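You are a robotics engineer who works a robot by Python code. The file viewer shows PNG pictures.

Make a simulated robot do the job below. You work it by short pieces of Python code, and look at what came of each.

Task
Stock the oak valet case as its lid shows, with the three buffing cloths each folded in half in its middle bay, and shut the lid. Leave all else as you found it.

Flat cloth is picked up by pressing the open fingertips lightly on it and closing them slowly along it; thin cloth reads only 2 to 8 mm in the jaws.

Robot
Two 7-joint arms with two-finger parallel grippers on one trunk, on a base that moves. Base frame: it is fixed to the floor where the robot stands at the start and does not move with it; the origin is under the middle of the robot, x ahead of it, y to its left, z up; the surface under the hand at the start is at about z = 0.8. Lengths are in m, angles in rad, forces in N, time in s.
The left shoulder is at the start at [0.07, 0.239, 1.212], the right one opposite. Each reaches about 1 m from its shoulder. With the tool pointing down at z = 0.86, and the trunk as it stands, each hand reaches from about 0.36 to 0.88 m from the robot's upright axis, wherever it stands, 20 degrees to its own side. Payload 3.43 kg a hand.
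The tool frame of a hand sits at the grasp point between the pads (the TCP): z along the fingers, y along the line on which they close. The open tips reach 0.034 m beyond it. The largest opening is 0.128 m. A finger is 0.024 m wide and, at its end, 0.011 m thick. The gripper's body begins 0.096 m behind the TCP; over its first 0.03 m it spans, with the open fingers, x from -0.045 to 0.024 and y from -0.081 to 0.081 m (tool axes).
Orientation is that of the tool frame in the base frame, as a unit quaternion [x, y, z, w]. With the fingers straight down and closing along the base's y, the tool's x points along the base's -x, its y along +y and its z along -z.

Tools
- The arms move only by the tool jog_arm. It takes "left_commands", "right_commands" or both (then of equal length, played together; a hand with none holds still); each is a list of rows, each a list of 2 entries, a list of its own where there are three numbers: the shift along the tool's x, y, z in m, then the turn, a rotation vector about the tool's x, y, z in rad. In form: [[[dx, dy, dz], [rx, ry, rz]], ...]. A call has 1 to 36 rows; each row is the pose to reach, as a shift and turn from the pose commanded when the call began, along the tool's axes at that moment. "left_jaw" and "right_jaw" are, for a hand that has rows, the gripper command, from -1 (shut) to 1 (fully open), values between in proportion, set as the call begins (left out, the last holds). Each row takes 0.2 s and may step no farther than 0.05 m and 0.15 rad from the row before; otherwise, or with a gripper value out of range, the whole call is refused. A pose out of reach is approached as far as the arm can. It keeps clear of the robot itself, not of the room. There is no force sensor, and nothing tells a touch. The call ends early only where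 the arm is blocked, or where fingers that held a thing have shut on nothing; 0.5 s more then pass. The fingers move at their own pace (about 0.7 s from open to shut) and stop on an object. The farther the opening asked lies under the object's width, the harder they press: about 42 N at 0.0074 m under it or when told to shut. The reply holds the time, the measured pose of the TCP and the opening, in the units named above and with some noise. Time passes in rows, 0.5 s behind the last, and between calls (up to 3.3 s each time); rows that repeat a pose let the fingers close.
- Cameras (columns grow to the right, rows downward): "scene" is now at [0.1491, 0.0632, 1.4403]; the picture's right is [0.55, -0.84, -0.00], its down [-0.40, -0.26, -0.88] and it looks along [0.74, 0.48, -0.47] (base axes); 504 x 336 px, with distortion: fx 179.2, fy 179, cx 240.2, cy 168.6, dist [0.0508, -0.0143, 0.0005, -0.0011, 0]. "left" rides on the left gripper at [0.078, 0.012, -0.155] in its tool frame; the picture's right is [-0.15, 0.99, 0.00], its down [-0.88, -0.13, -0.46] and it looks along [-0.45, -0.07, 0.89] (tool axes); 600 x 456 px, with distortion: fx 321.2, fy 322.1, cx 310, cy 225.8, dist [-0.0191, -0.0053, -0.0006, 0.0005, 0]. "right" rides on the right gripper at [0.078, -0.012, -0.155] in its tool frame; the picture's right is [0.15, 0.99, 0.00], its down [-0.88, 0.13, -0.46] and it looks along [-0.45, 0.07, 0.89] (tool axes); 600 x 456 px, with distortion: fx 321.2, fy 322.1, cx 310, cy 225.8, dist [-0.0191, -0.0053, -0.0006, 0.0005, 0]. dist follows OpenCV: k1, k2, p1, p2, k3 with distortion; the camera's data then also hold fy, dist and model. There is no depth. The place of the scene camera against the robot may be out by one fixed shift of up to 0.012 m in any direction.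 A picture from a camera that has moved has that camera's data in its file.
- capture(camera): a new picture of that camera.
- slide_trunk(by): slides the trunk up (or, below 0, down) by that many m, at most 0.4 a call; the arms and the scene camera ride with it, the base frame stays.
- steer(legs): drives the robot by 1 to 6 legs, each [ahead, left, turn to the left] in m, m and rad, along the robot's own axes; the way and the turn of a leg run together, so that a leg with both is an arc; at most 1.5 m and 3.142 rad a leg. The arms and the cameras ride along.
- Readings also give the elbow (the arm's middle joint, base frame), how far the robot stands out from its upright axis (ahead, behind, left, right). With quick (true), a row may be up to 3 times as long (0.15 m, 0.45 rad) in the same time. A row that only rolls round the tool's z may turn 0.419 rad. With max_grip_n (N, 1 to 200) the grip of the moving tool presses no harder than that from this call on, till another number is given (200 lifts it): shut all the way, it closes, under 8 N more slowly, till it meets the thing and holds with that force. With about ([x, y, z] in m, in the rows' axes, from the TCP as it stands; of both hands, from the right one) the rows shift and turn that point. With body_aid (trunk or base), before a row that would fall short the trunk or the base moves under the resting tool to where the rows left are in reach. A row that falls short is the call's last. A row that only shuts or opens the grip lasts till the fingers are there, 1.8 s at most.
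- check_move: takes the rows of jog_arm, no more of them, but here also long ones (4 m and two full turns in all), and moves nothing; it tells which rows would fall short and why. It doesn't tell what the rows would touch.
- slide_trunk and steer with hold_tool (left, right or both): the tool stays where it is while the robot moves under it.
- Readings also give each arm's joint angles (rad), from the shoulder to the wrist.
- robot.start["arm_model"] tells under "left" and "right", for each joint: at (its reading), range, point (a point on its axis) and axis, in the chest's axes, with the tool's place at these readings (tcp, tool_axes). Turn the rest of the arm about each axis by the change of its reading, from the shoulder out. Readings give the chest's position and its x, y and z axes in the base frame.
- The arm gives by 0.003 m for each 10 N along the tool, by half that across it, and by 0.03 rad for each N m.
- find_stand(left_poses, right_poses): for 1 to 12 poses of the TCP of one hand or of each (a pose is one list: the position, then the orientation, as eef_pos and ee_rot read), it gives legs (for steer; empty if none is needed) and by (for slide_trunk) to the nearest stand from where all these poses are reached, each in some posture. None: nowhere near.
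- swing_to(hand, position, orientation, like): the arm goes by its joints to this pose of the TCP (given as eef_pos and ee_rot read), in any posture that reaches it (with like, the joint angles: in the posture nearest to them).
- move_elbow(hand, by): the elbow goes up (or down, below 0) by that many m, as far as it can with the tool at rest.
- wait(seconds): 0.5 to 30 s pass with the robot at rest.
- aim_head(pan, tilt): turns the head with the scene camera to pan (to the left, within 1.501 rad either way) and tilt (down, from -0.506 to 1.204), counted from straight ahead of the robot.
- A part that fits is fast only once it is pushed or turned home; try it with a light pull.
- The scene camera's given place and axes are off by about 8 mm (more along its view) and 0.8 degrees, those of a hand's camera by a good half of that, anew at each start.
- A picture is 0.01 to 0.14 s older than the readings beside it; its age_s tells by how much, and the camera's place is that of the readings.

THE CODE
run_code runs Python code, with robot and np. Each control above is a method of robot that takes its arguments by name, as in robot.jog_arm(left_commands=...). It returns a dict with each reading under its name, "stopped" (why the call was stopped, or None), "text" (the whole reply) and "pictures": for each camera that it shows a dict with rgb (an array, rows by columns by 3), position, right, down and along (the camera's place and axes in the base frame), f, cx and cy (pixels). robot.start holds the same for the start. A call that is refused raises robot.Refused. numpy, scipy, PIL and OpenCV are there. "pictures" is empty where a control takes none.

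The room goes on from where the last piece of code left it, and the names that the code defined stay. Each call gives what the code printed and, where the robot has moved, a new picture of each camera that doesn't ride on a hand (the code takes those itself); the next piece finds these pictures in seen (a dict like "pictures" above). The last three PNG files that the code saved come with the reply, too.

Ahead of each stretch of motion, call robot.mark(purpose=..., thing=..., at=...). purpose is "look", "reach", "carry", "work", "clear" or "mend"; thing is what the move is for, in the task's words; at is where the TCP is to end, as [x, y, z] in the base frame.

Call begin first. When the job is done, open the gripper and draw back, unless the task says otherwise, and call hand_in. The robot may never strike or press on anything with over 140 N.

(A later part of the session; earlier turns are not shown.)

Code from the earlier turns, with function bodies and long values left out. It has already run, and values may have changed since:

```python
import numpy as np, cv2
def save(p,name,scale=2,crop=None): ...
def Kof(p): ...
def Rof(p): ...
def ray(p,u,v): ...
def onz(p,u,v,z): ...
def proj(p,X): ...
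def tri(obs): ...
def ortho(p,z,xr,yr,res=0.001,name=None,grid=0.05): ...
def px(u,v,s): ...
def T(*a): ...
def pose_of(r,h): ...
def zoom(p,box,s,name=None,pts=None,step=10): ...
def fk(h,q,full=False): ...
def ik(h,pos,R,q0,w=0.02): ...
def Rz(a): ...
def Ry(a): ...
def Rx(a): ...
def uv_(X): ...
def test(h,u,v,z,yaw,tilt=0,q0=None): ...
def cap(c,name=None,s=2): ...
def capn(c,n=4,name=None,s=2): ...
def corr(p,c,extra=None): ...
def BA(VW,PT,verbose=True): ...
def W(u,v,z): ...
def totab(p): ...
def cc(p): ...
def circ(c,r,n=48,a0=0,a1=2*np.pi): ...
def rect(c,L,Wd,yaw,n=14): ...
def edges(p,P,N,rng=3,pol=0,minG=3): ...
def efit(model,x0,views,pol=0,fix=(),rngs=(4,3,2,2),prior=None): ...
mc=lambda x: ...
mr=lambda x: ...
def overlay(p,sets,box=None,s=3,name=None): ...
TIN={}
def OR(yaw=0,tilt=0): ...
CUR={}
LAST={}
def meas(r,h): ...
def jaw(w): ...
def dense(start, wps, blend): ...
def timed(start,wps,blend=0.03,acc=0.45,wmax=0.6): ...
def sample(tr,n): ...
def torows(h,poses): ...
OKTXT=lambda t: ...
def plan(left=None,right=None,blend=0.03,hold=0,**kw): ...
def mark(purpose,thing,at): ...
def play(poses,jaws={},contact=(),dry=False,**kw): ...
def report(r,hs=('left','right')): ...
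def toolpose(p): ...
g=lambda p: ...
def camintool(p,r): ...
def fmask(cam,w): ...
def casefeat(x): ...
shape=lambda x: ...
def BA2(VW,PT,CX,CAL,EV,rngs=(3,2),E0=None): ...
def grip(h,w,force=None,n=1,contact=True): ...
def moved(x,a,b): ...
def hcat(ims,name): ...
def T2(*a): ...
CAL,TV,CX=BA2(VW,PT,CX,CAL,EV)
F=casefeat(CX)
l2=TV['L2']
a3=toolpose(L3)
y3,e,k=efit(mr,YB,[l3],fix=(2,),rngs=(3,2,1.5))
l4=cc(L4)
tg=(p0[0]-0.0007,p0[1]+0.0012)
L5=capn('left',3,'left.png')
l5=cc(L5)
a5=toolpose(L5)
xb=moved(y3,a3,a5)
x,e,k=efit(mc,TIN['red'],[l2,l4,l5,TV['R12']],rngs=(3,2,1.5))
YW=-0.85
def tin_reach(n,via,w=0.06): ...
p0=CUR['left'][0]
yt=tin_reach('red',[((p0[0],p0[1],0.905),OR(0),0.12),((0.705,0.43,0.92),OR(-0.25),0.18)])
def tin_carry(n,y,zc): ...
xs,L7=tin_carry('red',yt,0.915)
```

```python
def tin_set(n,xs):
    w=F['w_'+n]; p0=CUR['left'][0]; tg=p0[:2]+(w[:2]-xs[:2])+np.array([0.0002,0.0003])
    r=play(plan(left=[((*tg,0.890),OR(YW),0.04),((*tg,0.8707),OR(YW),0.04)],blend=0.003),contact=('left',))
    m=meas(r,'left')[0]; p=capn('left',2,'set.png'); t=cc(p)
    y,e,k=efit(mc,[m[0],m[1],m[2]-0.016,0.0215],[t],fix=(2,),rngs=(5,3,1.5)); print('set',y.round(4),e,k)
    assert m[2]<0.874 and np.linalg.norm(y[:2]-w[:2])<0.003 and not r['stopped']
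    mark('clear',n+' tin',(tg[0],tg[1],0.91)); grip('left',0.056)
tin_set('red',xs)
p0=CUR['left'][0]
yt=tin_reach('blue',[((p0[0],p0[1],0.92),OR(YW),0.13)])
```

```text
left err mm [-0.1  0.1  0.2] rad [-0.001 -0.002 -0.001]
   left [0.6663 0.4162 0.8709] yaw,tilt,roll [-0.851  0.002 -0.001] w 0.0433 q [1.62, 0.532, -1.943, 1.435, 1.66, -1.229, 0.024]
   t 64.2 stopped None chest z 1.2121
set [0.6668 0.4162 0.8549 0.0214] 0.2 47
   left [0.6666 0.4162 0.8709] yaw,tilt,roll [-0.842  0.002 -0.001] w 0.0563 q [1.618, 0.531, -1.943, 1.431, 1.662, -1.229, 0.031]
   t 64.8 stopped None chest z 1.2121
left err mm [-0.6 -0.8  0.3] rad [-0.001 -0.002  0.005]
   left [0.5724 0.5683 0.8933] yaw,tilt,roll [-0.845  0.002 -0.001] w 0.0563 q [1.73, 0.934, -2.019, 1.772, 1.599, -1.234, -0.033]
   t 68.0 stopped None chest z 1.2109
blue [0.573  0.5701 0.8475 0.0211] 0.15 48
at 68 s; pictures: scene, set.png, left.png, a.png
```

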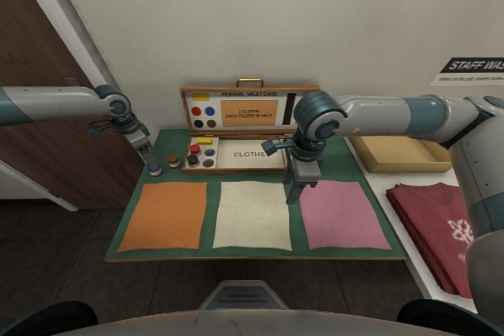

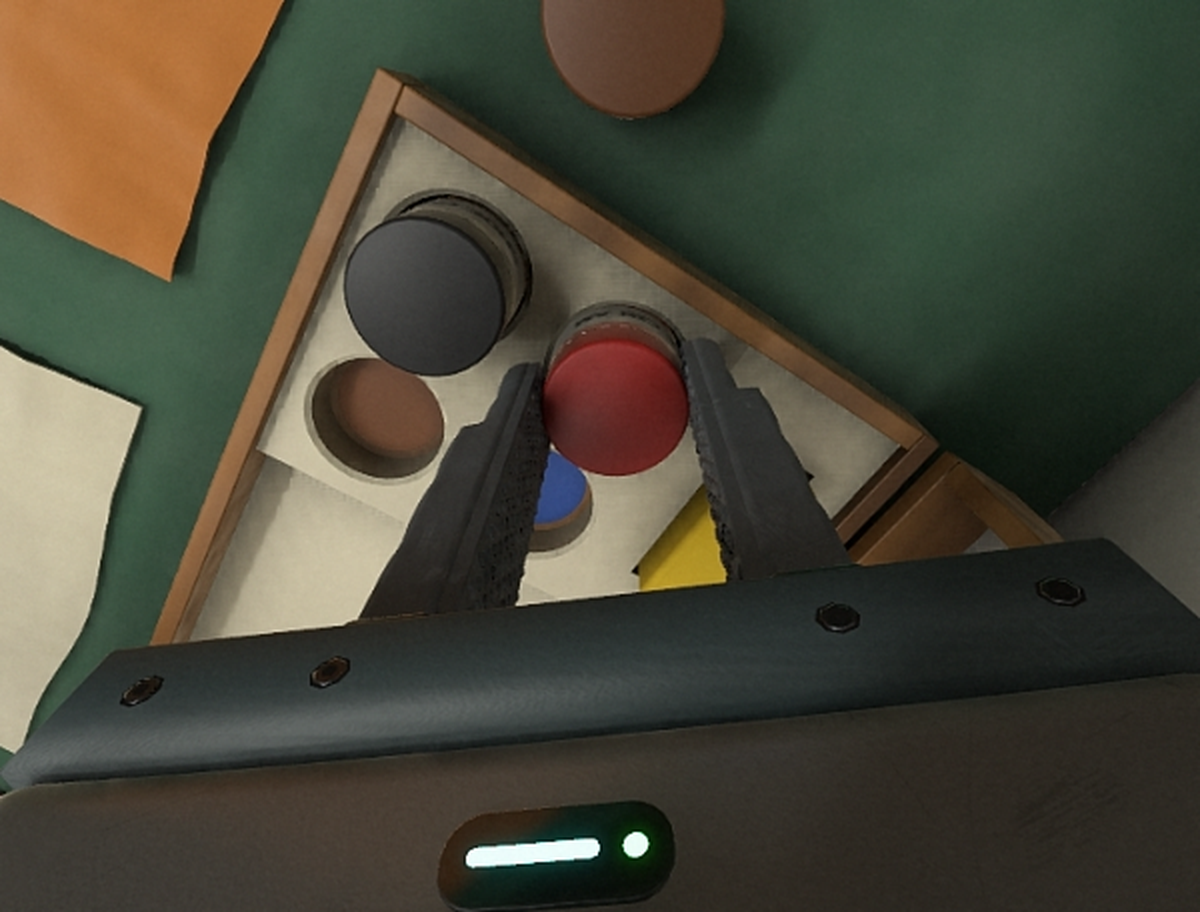

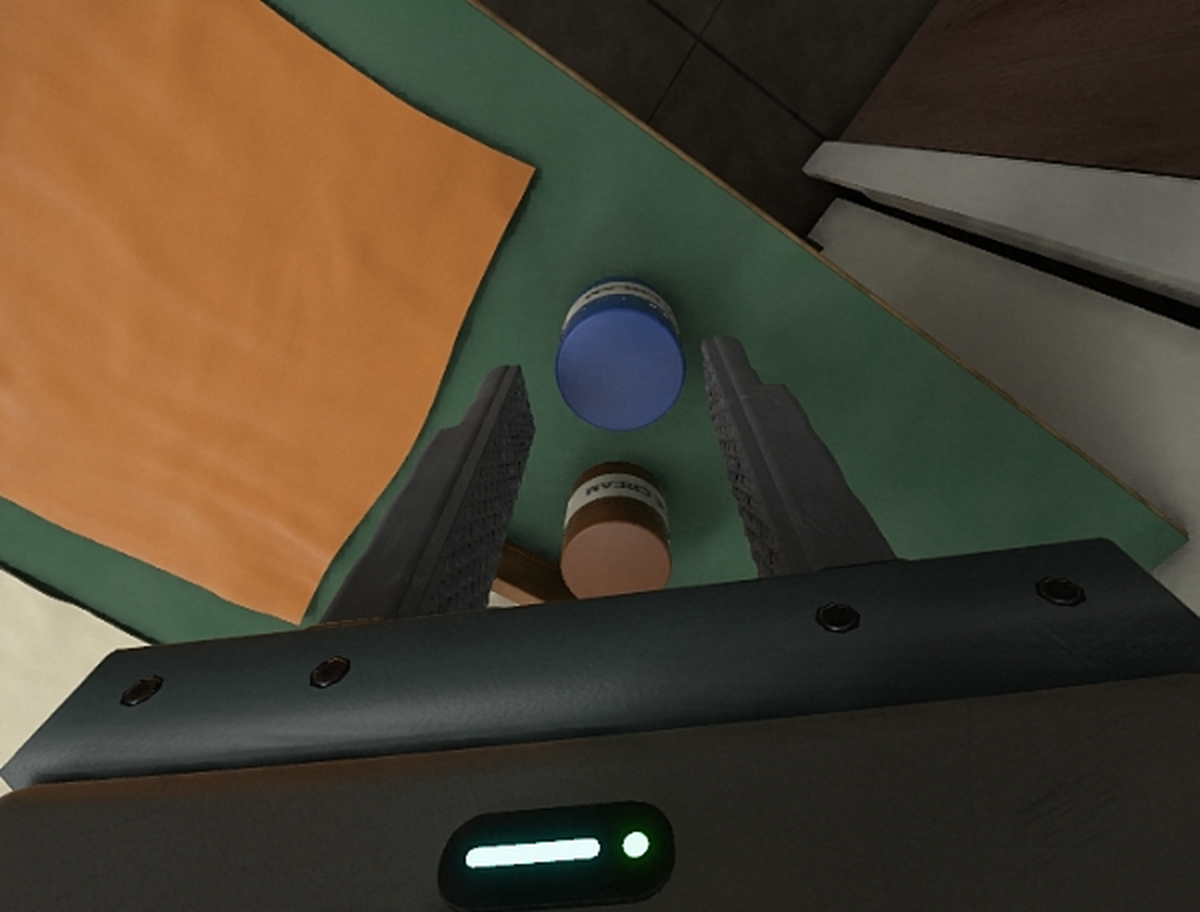

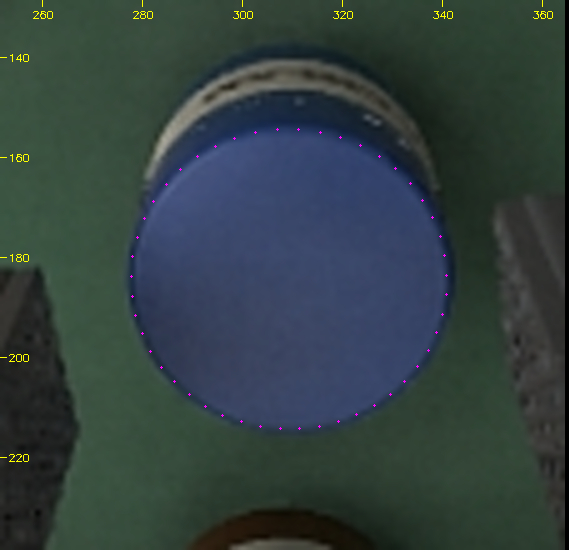

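```python
def tin_carry(n,y,zc):
    r=play(plan(left=[((y[0],y[1],0.863),OR(YW),0.07)],acc=0.3))
    rg=grip('left',None,15); assert 0.04<rg['left_gripper_width']<0.047
    w=F['w_'+n]; mark('carry',n+' tin',(w[0],w[1],0.871)); p0=CUR['left'][0]
    r=play(plan(left=[((p0[0],p0[1],zc),OR(YW),0.14),((w[0],w[1],zc),OR(YW),0.18),((w[0],w[1],0.897),OR(YW),0.08)],blend=0.015))
    p=capn('left',3,'left.png'); t=cc(p); a=toolpose(p)
    xs,e,k=efit(mc,[a[0][0],a[0][1],a[0][2]-0.0155,0.0215],[t],fix=(2,),rngs=(5,3,1.5)); print('held',xs.round(4),e,k,'tcp',a[0].round(4),'well',w.round(4))
    overlay(t,[mc(xs)[0]]+[mc(F[k])[0] for k in F if k[0]=='w'],(200,100,440,320),4,'a.png'); return xs,p
xs,L8=tin_carry('blue',yt,0.94)
```

```text
left err mm [0.3 0.1 0.4] rad [-0.003  0.002 -0.001]
   left [0.5733 0.5702 0.8634] yaw,tilt,roll [-0.851 -0.002 -0.003] w 0.0563 q [1.674, 0.923, -2.025, 1.744, 1.569, -1.19, -0.047]
   t 69.2 stopped None chest z 1.211
   left [0.5734 0.5705 0.8633] yaw,tilt,roll [-0.851 -0.003  0.002] w 0.0433 q [1.674, 0.922, -2.023, 1.742, 1.569, -1.196, -0.047]
   t 70.6 stopped None chest z 1.211
left err mm [-0.2  0.2 -0.9] rad [ 0.008 -0.002 -0.001]
   left [0.6667 0.3551 0.8961] yaw,tilt,roll [-0.851  0.002  0.008] w 0.0433 q [1.651, 0.428, -1.93, 1.422, 1.686, -1.262, 0.112]
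   t 74.6 stopped None chest z 1.2127
held [0.6671 0.3554 0.8807 0.0213] 0.19 44 tcp [0.6665 0.356  0.8962] well [0.6669 0.3549 0.8235 0.0233]
at 75 s; pictures: scene, left.png, a.png
```

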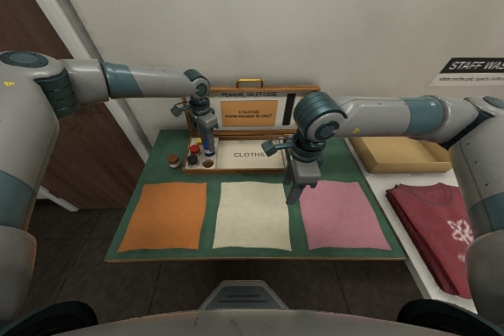

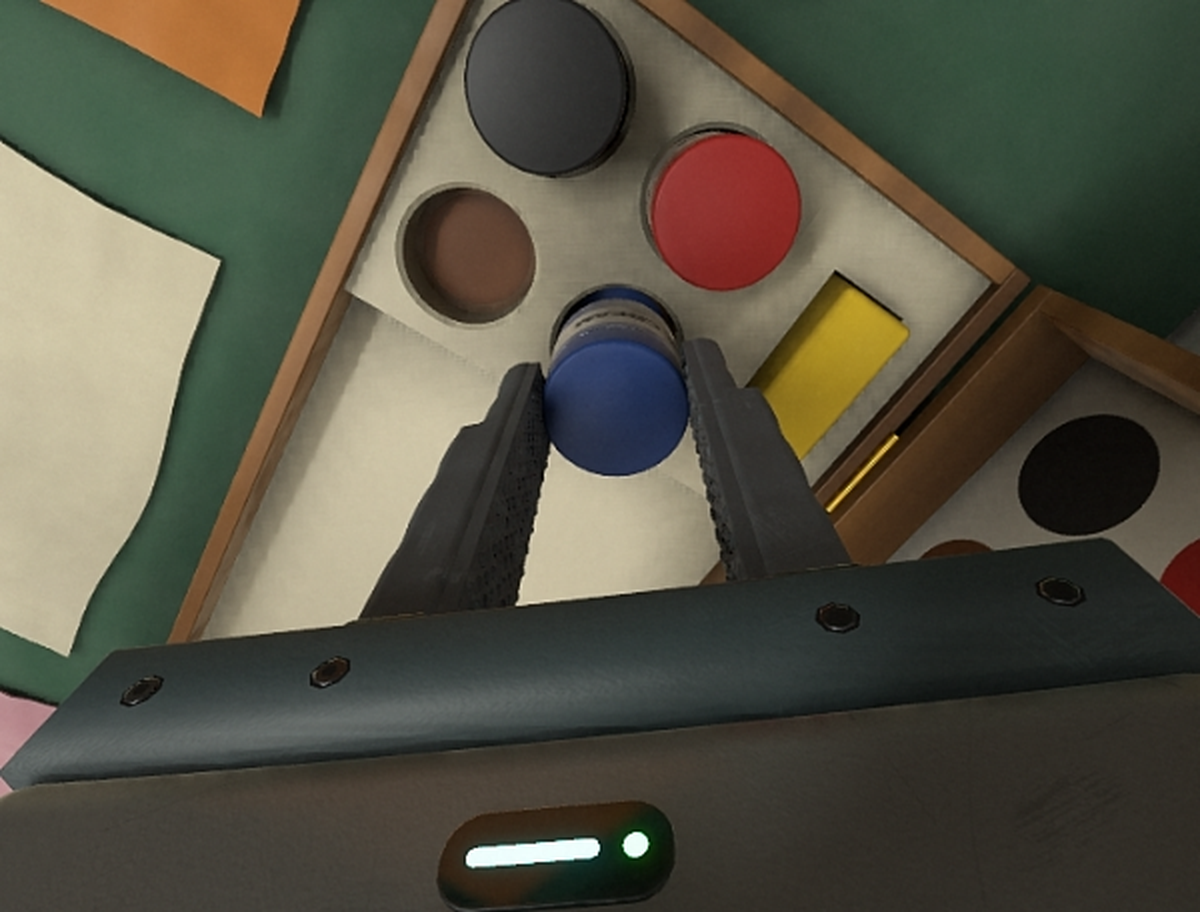

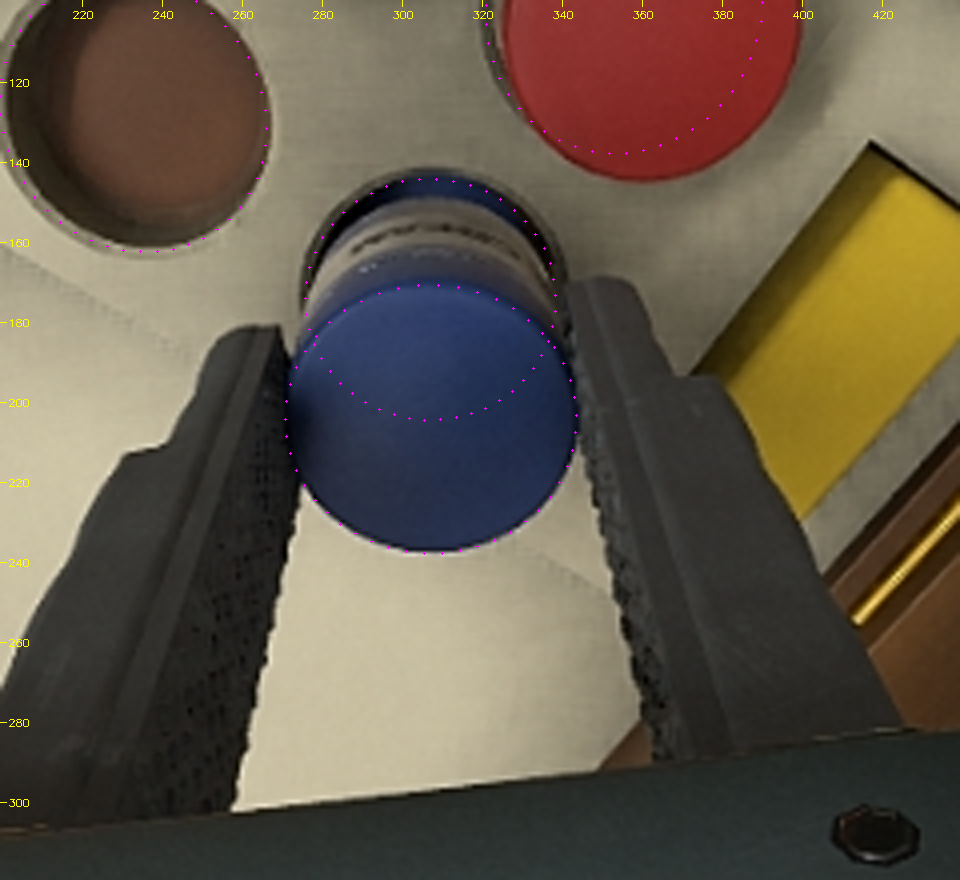

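```python
tin_set('blue',xs)
p0=CUR['left'][0]
yt=tin_reach('brown',[((p0[0],p0[1],0.92),OR(YW),0.13)])
assert np.linalg.norm(yt[:2]-TIN['brown'][:2])<0.004
xs,L9=tin_carry('brown',yt,0.94)
```

```text
left err mm [-0.1 -0.1  0.5] rad [-0.001 -0.002 -0.001]
   left [0.6665 0.3549 0.8712] yaw,tilt,roll [-0.851  0.002 -0.001] w 0.0433 q [1.611, 0.424, -1.93, 1.407, 1.662, -1.234, 0.106]
   t 75.7 stopped None chest z 1.2127
set [0.6671 0.3546 0.8552 0.0214] 0.17 44
   left [0.6668 0.3547 0.8701] yaw,tilt,roll [-0.851  0.002 -0.001] w 0.0563 q [1.609, 0.422, -1.93, 1.403, 1.662, -1.234, 0.105]
   t 76.2 stopped None chest z 1.2127
left err mm [-0.4 -0.6 -1. ] rad [-0.001 -0.002 -0.001]
   left [0.6154 0.4993 0.892 ] yaw,tilt,roll [-0.851  0.002 -0.001] w 0.0563 q [1.691, 0.754, -1.984, 1.651, 1.632, -1.23, 0.014]
   t 79.3 stopped None chest z 1.2127
brown [0.6162 0.5017 0.8475 0.0211] 0.19 48
left err mm [ 0.5 -0.3  0.8] rad [-0.001 -0.002 -0.003]
   left [0.6167 0.5014 0.8638] yaw,tilt,roll [-0.853  0.002 -0.001] w 0.0563 q [1.642, 0.747, -1.986, 1.627, 1.602, -1.197, 0.009]
   t 80.5 stopped None chest z 1.2127
   left [0.6168 0.5019 0.8635] yaw,tilt,roll [-0.853 -0.004 -0.002] w 0.0433 q [1.641, 0.747, -1.986, 1.621, 1.606, -1.197, 0.003]
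   t 81.8 stopped None chest z 1.2127
left err mm [ 0.2 -0.3 -0.2] rad [-0.002  0.004  0.005]
   left [0.6055 0.3544 0.8968] yaw,tilt,roll [-0.845 -0.004 -0.002] w 0.0433 q [1.684, 0.503, -1.955, 1.667, 1.644, -1.232, 0.286]
   t 84.8 stopped None chest z 1.2121
held [0.6056 0.3545 0.8812 0.0212] 0.18 42 tcp [0.6053 0.355  0.8967] well [0.6052 0.3547 0.8235 0.0233]
at 85 s; pictures: scene, set.png, left.png, a.png
```

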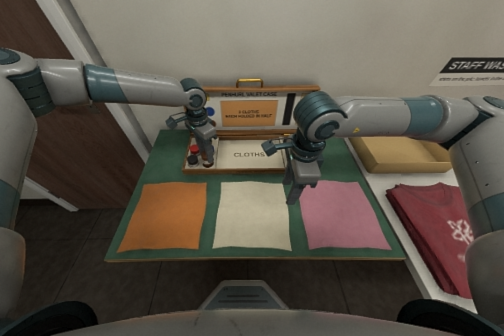

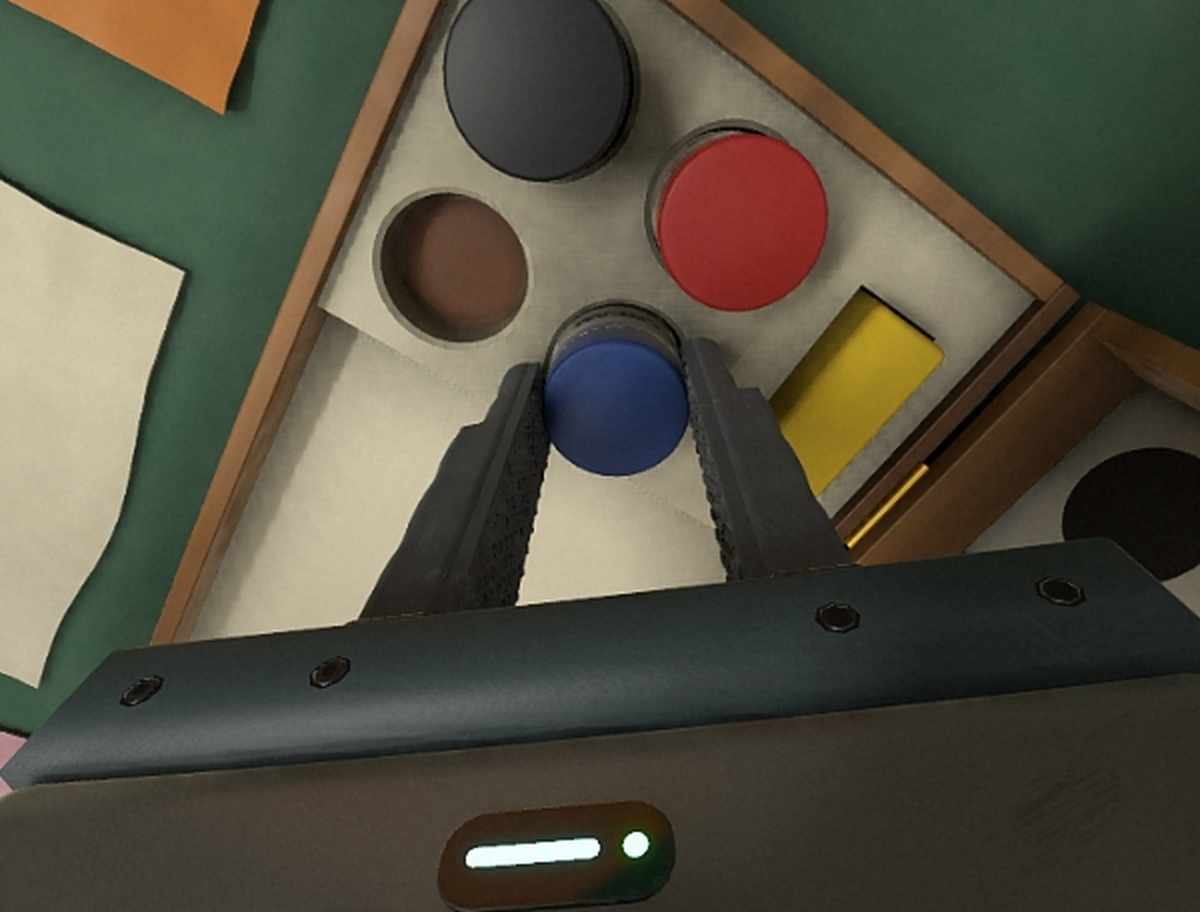

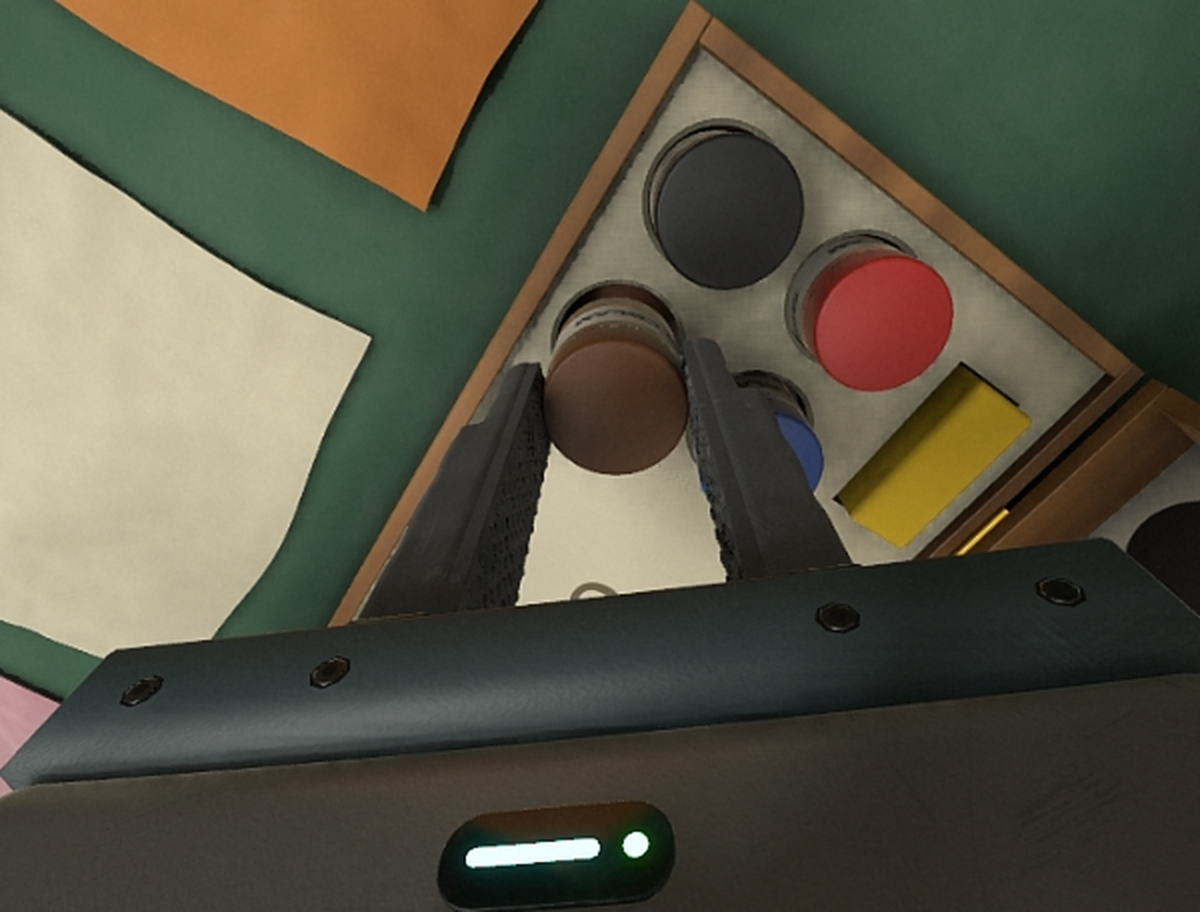

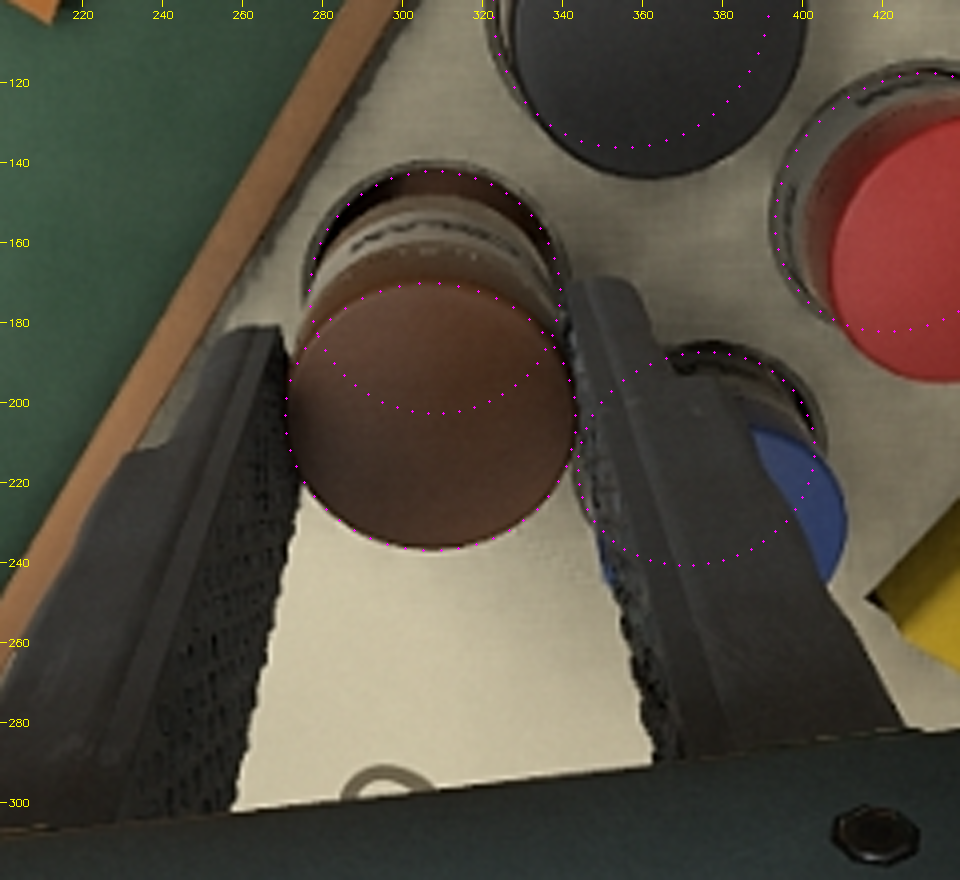

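```python
tin_set('brown',xs)
a=ortho(TV['S2'],0.8035,(0.22,0.80),(-0.30,0.66),0.00075,'a.png')
b=ortho(TV['R14'],0.8035,(0.22,0.80),(-0.15,0.35),0.00075); c=ortho(TV['L1'],0.8035,(0.22,0.80),(0.2,0.66),0.00075); hcat([c,b],'b.png')
```

```text
left err mm [-0.4  0.8  0.8] rad [-0.002  0.004 -0.003]
   left [0.6049 0.3556 0.8715] yaw,tilt,roll [-0.853 -0.004 -0.002] w 0.0433 q [1.644, 0.501, -1.963, 1.655, 1.607, -1.206, 0.281]
   t 86.6 stopped None chest z 1.2122
set [0.6053 0.3557 0.8555 0.0213] 0.23 46
   left [0.605  0.3558 0.8702] yaw,tilt,roll [-0.853 -0.004 -0.002] w 0.0563 q [1.642, 0.499, -1.965, 1.655, 1.606, -1.204, 0.281]
   t 87.2 stopped None chest z 1.2121
at 87 s; pictures: scene, set.png, a.png, b.png
```

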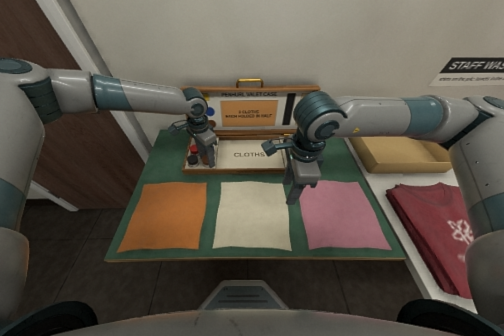

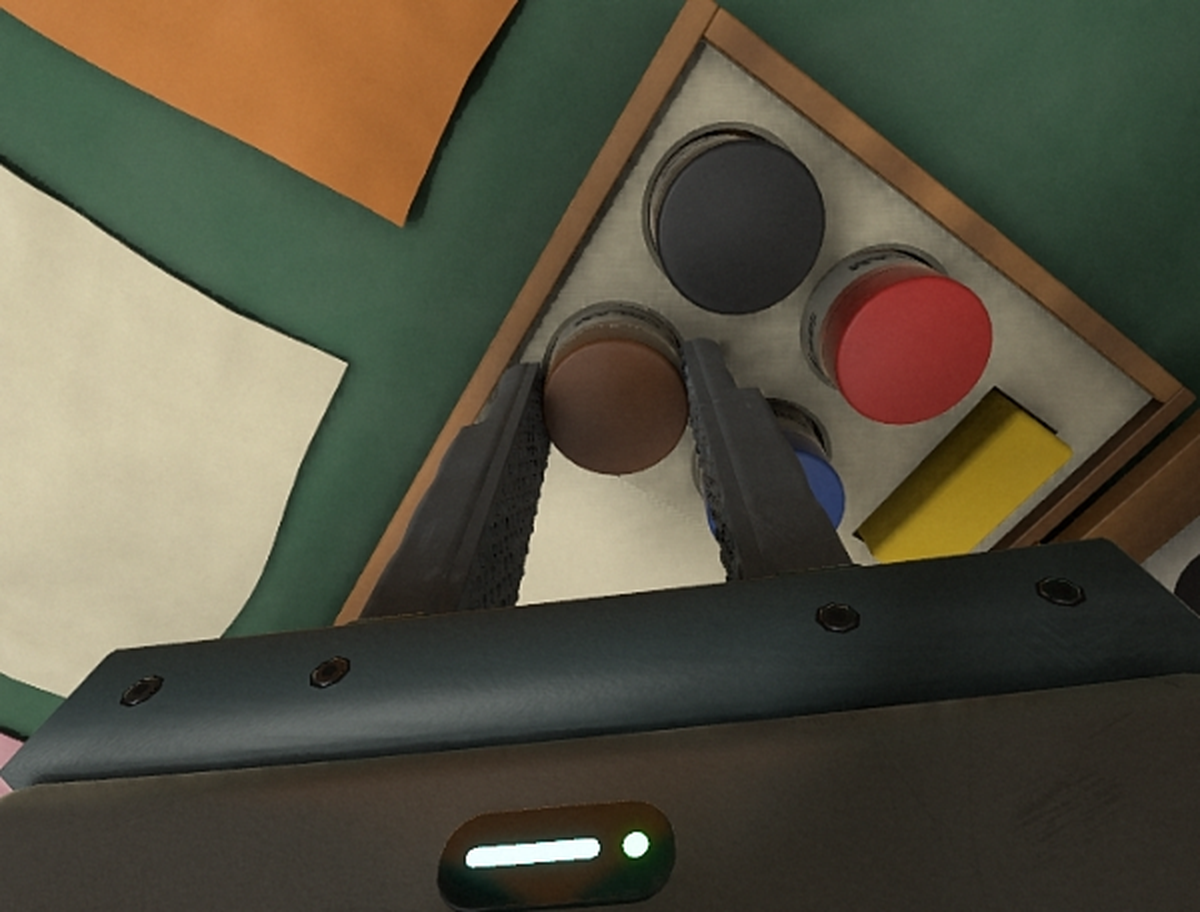

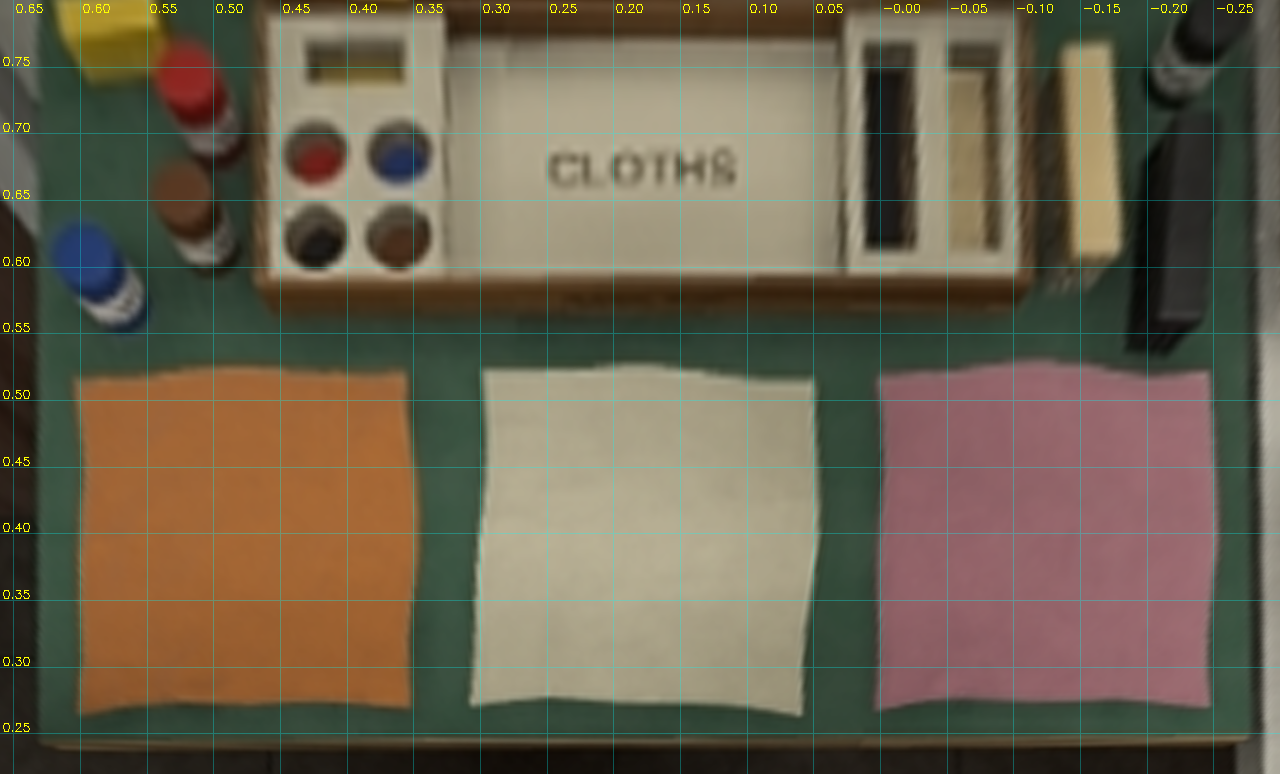

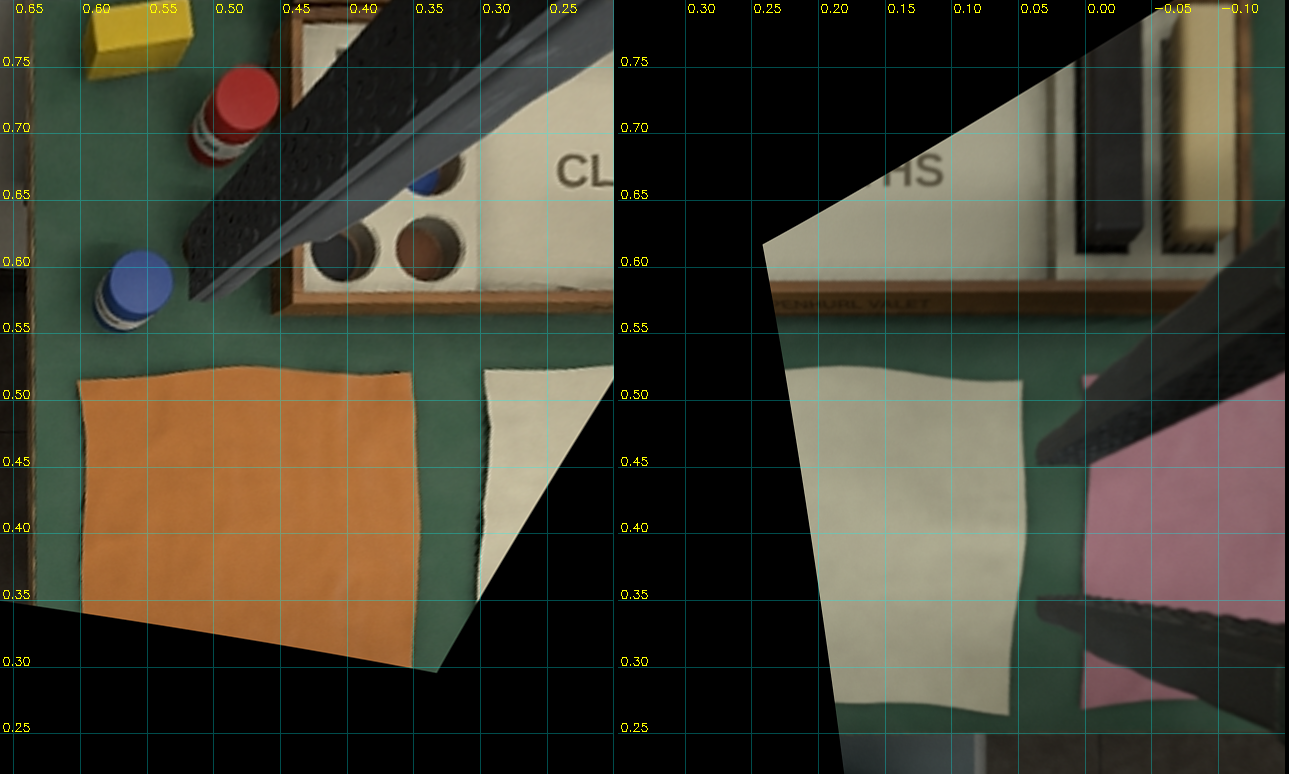

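```python
CUR['right']=meas(LAST['r'],'right')
YC=-np.pi/2-0.03
pL=(0.398,0.272); pR=(0.392,0.076)
mark('reach','cream buffing cloth',(*pL,0.836))
p0=CUR['left'][0]
pl=plan(left=[((p0[0],p0[1],0.925),OR(YW),0.13),((*pL,0.92),OR(YC),0.2),((*pL,0.850),OR(YC),0.1)],right=[((*pR,0.850),OR(YC),0.1)],blend=0.035,wmax=0.7)
r=play(pl)
L10=capn('left',2,'left.png'); R15=capn('right',2,'right.png')
```

```text
left err mm [-0.9  1.2  0. ] rad [ 0.001 -0.002 -0.   ]
right err mm [-0.3  1.2  0.1] rad [-0.002  0.003 -0.001]
   left [0.3971 0.2732 0.85  ] yaw,tilt,roll [-1.601e+00  2.000e-03  1.000e-03] w 0.0563 q [1.609, 0.374, -2.03, 2.218, 1.312, -1.201, 0.283]
   right [0.3917 0.0772 0.8501] yaw,tilt,roll [-1.602 -0.003 -0.002] w 0.0565 q [1.206, 0.642, -1.569, 2.307, -1.934, 1.607, 0.122]
   t 91.0 stopped None chest z 1.2171
at 91 s; pictures: scene, left.png, right.png
```

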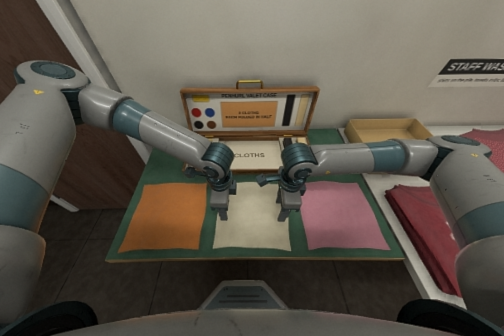

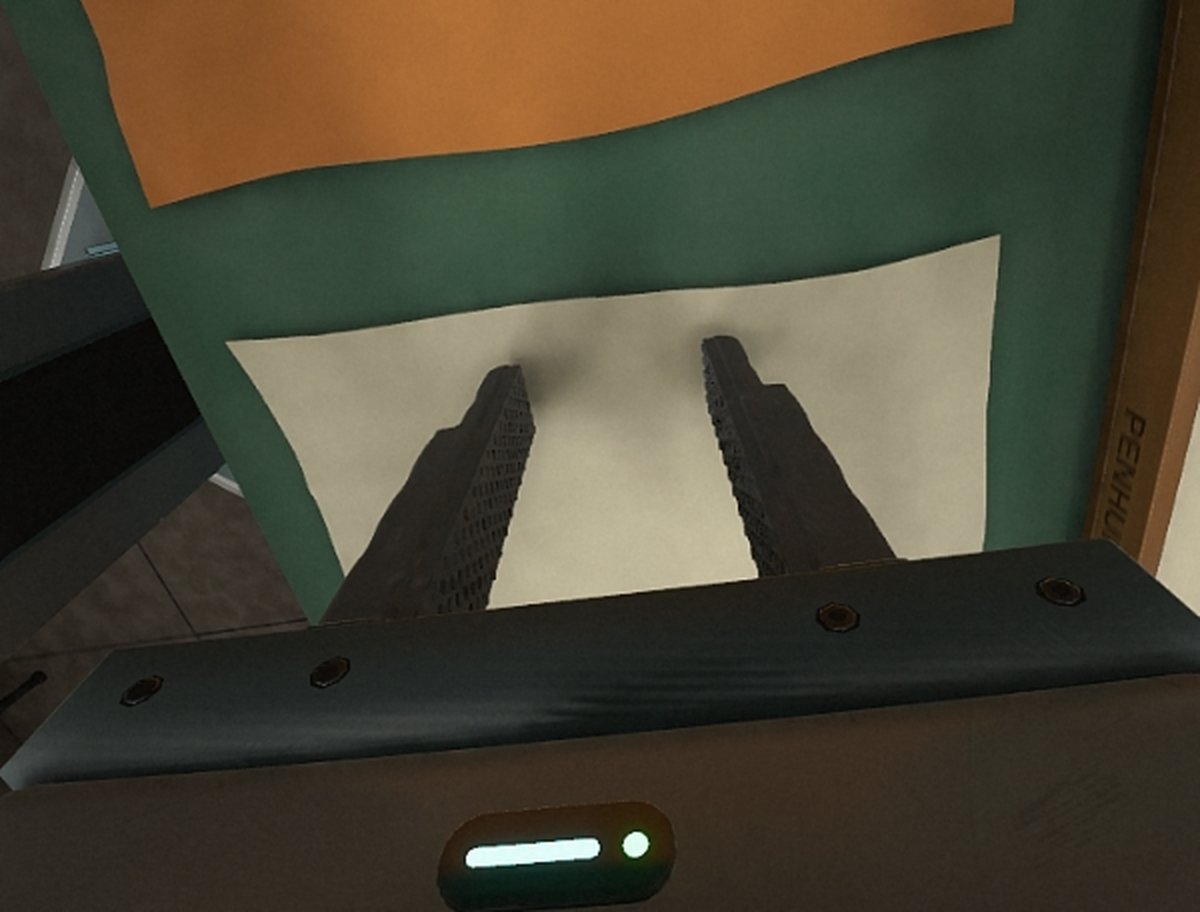

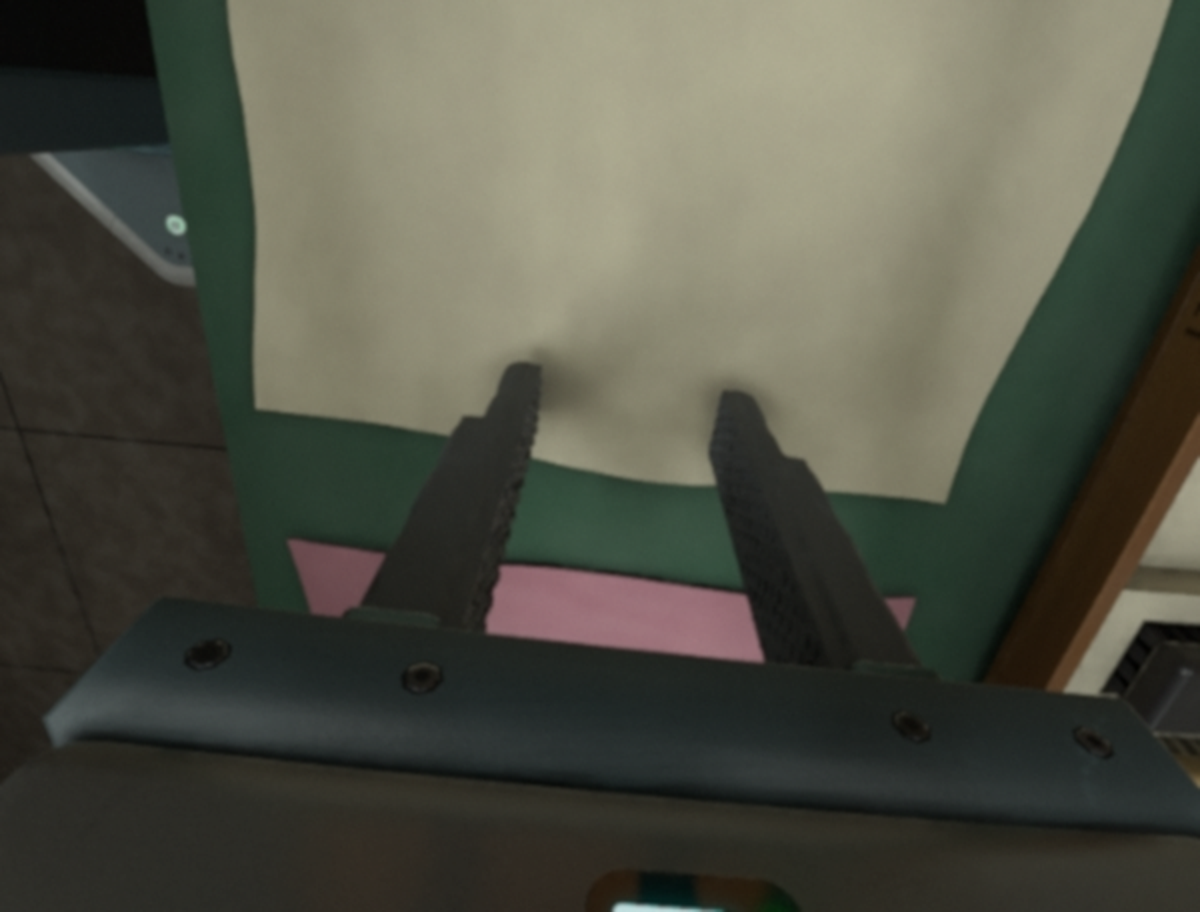

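```python
l=cc(L10); rr=cc(R15)
for n,p,u,v in(('NL',l,226,342),('FL',l,1000,234),('NR',rr,255,408),('FR',rr,946,504),('orNR',l,150,209),('orFR',l,1013,22)): print(n,onz(p,*px(u,v,2),0.8035).round(4))
pl=plan(left=[((0.3975,0.273,0.8345),OR(YC),0.03)],right=[((0.391,0.076,0.8345),OR(YC),0.03)])
r=play(pl,contact=('left','right'))
L11=capn('left',2,'left.png'); R16=capn('right',2,'right.png')
```

```text
NL [0.272  0.3077 0.8035]
FL [0.5209 0.2984 0.8035]
NR [0.2642 0.0561 0.8035]
FR [0.515  0.045  0.8035]
orNR [0.2673 0.3509 0.8035]
orFR [0.5202 0.3542 0.8035]
left err mm [ 0.2 -0.8  1.3] rad [ 0.002 -0.003 -0.001]
right err mm [-0.5 -0.4  1.2] rad [-0.002  0.003 -0.001]
   left [0.3977 0.2722 0.8358] yaw,tilt,roll [-1.602  0.003  0.002] w 0.0563 q [1.581, 0.367, -2.044, 2.201, 1.283, -1.196, 0.283]
   right [0.3905 0.0756 0.8357] yaw,tilt,roll [-1.602 -0.003 -0.002] w 0.0565 q [1.18, 0.646, -1.585, 2.295, -1.97, 1.593, 0.11]
   t 92.1 stopped None chest z 1.2172
at 92 s; pictures: scene, left.png, right.png
```

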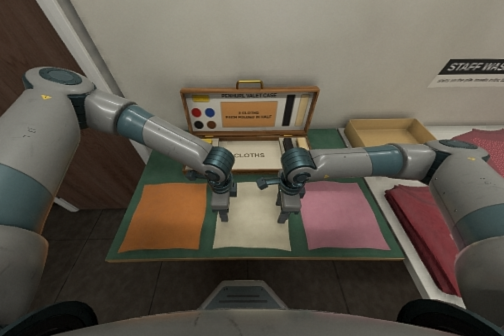

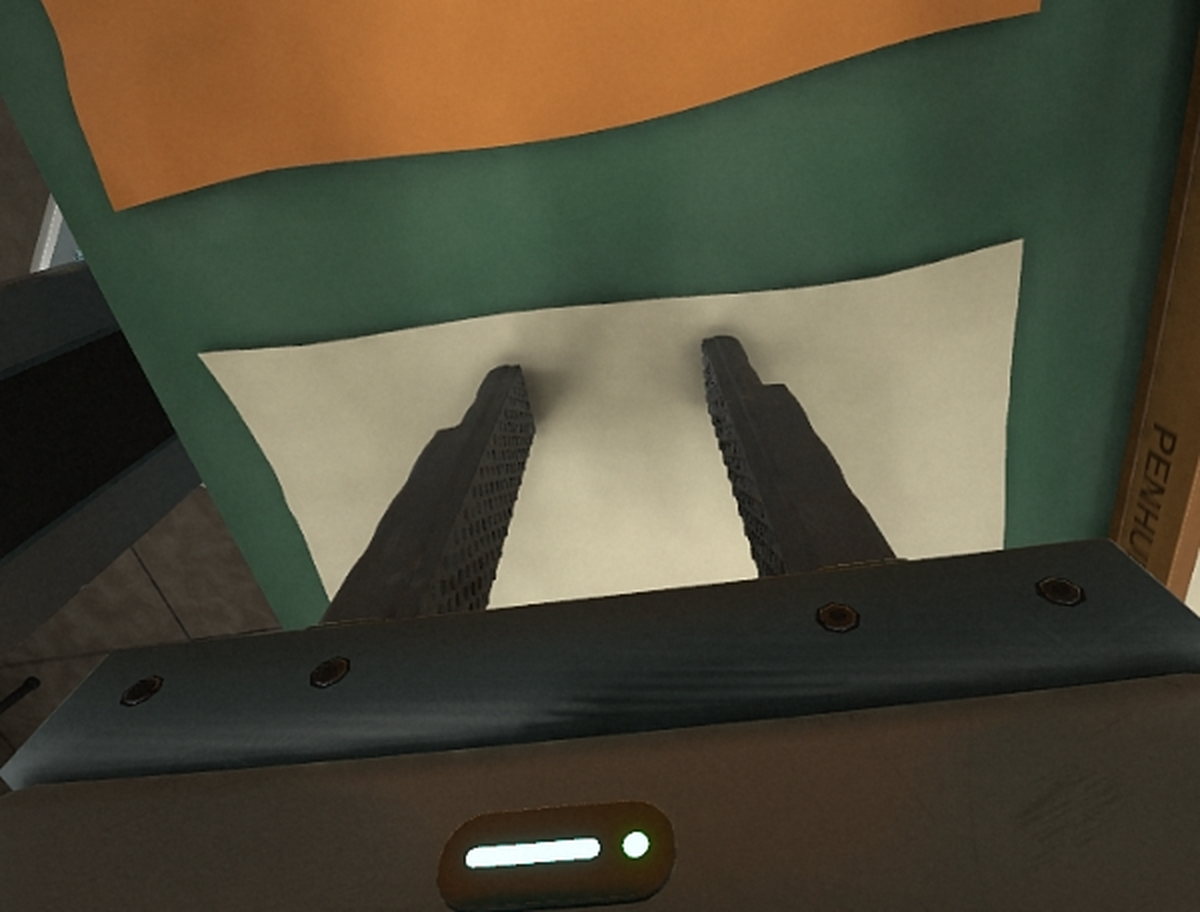

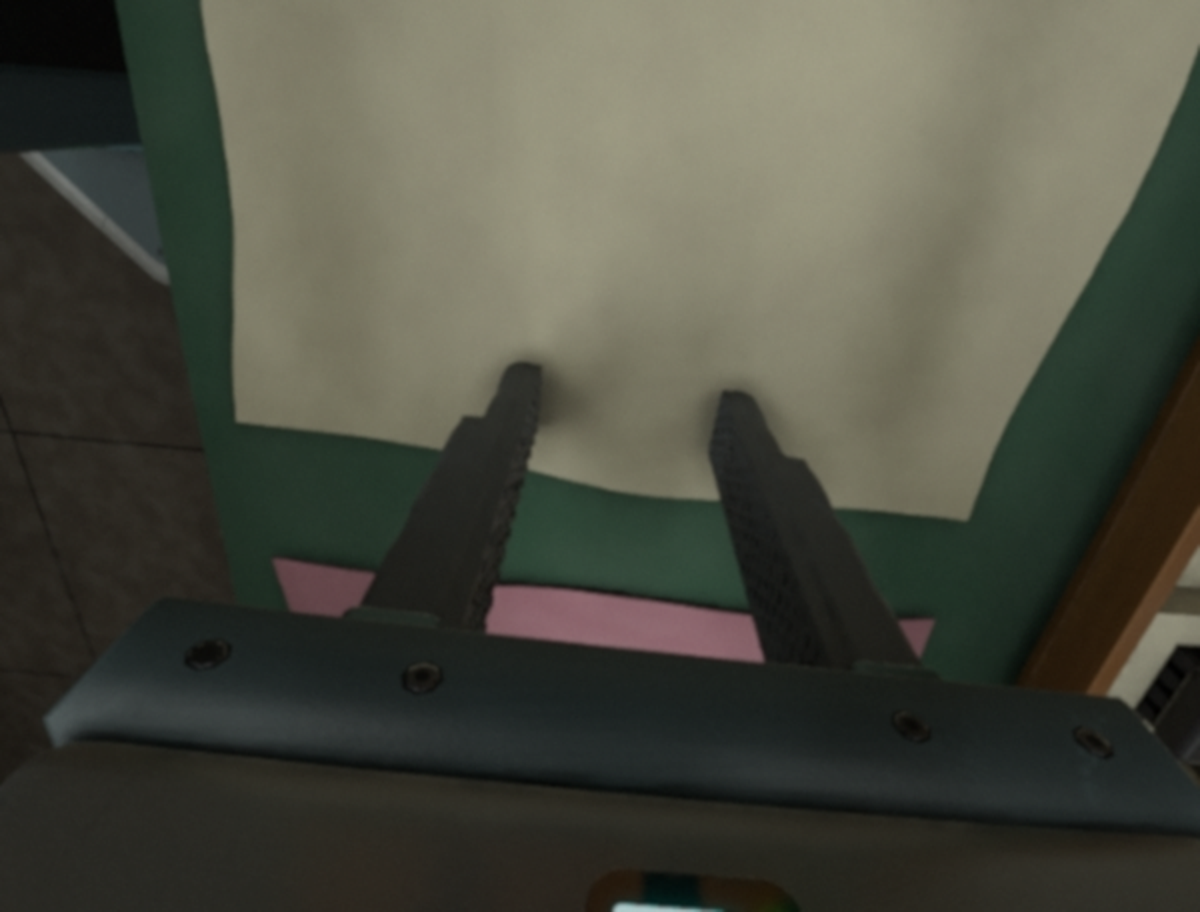

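```python
mark('work','cream buffing cloth',(0.3975,0.273,0.8345))
rg=grip(['left','right'],None,7,n=8)
L12=capn('left',2,'left.png'); R17=capn('right',2,'right.png')
```

```text
left [0.3979 0.272  0.8359] yaw,tilt,roll [-1.604e+00  1.000e-03 -2.000e-03] w 0.0028 q [1.58, 0.372, -2.04, 2.199, 1.283, -1.192, 0.276]
   right [0.3905 0.0763 0.836 ] yaw,tilt,roll [-1.601 -0.003  0.   ] w 0.0028 q [1.178, 0.646, -1.581, 2.295, -1.97, 1.593, 0.11]
   t 97.7 stopped None chest z 1.2171
at 98 s; pictures: scene, left.png, right.png
```

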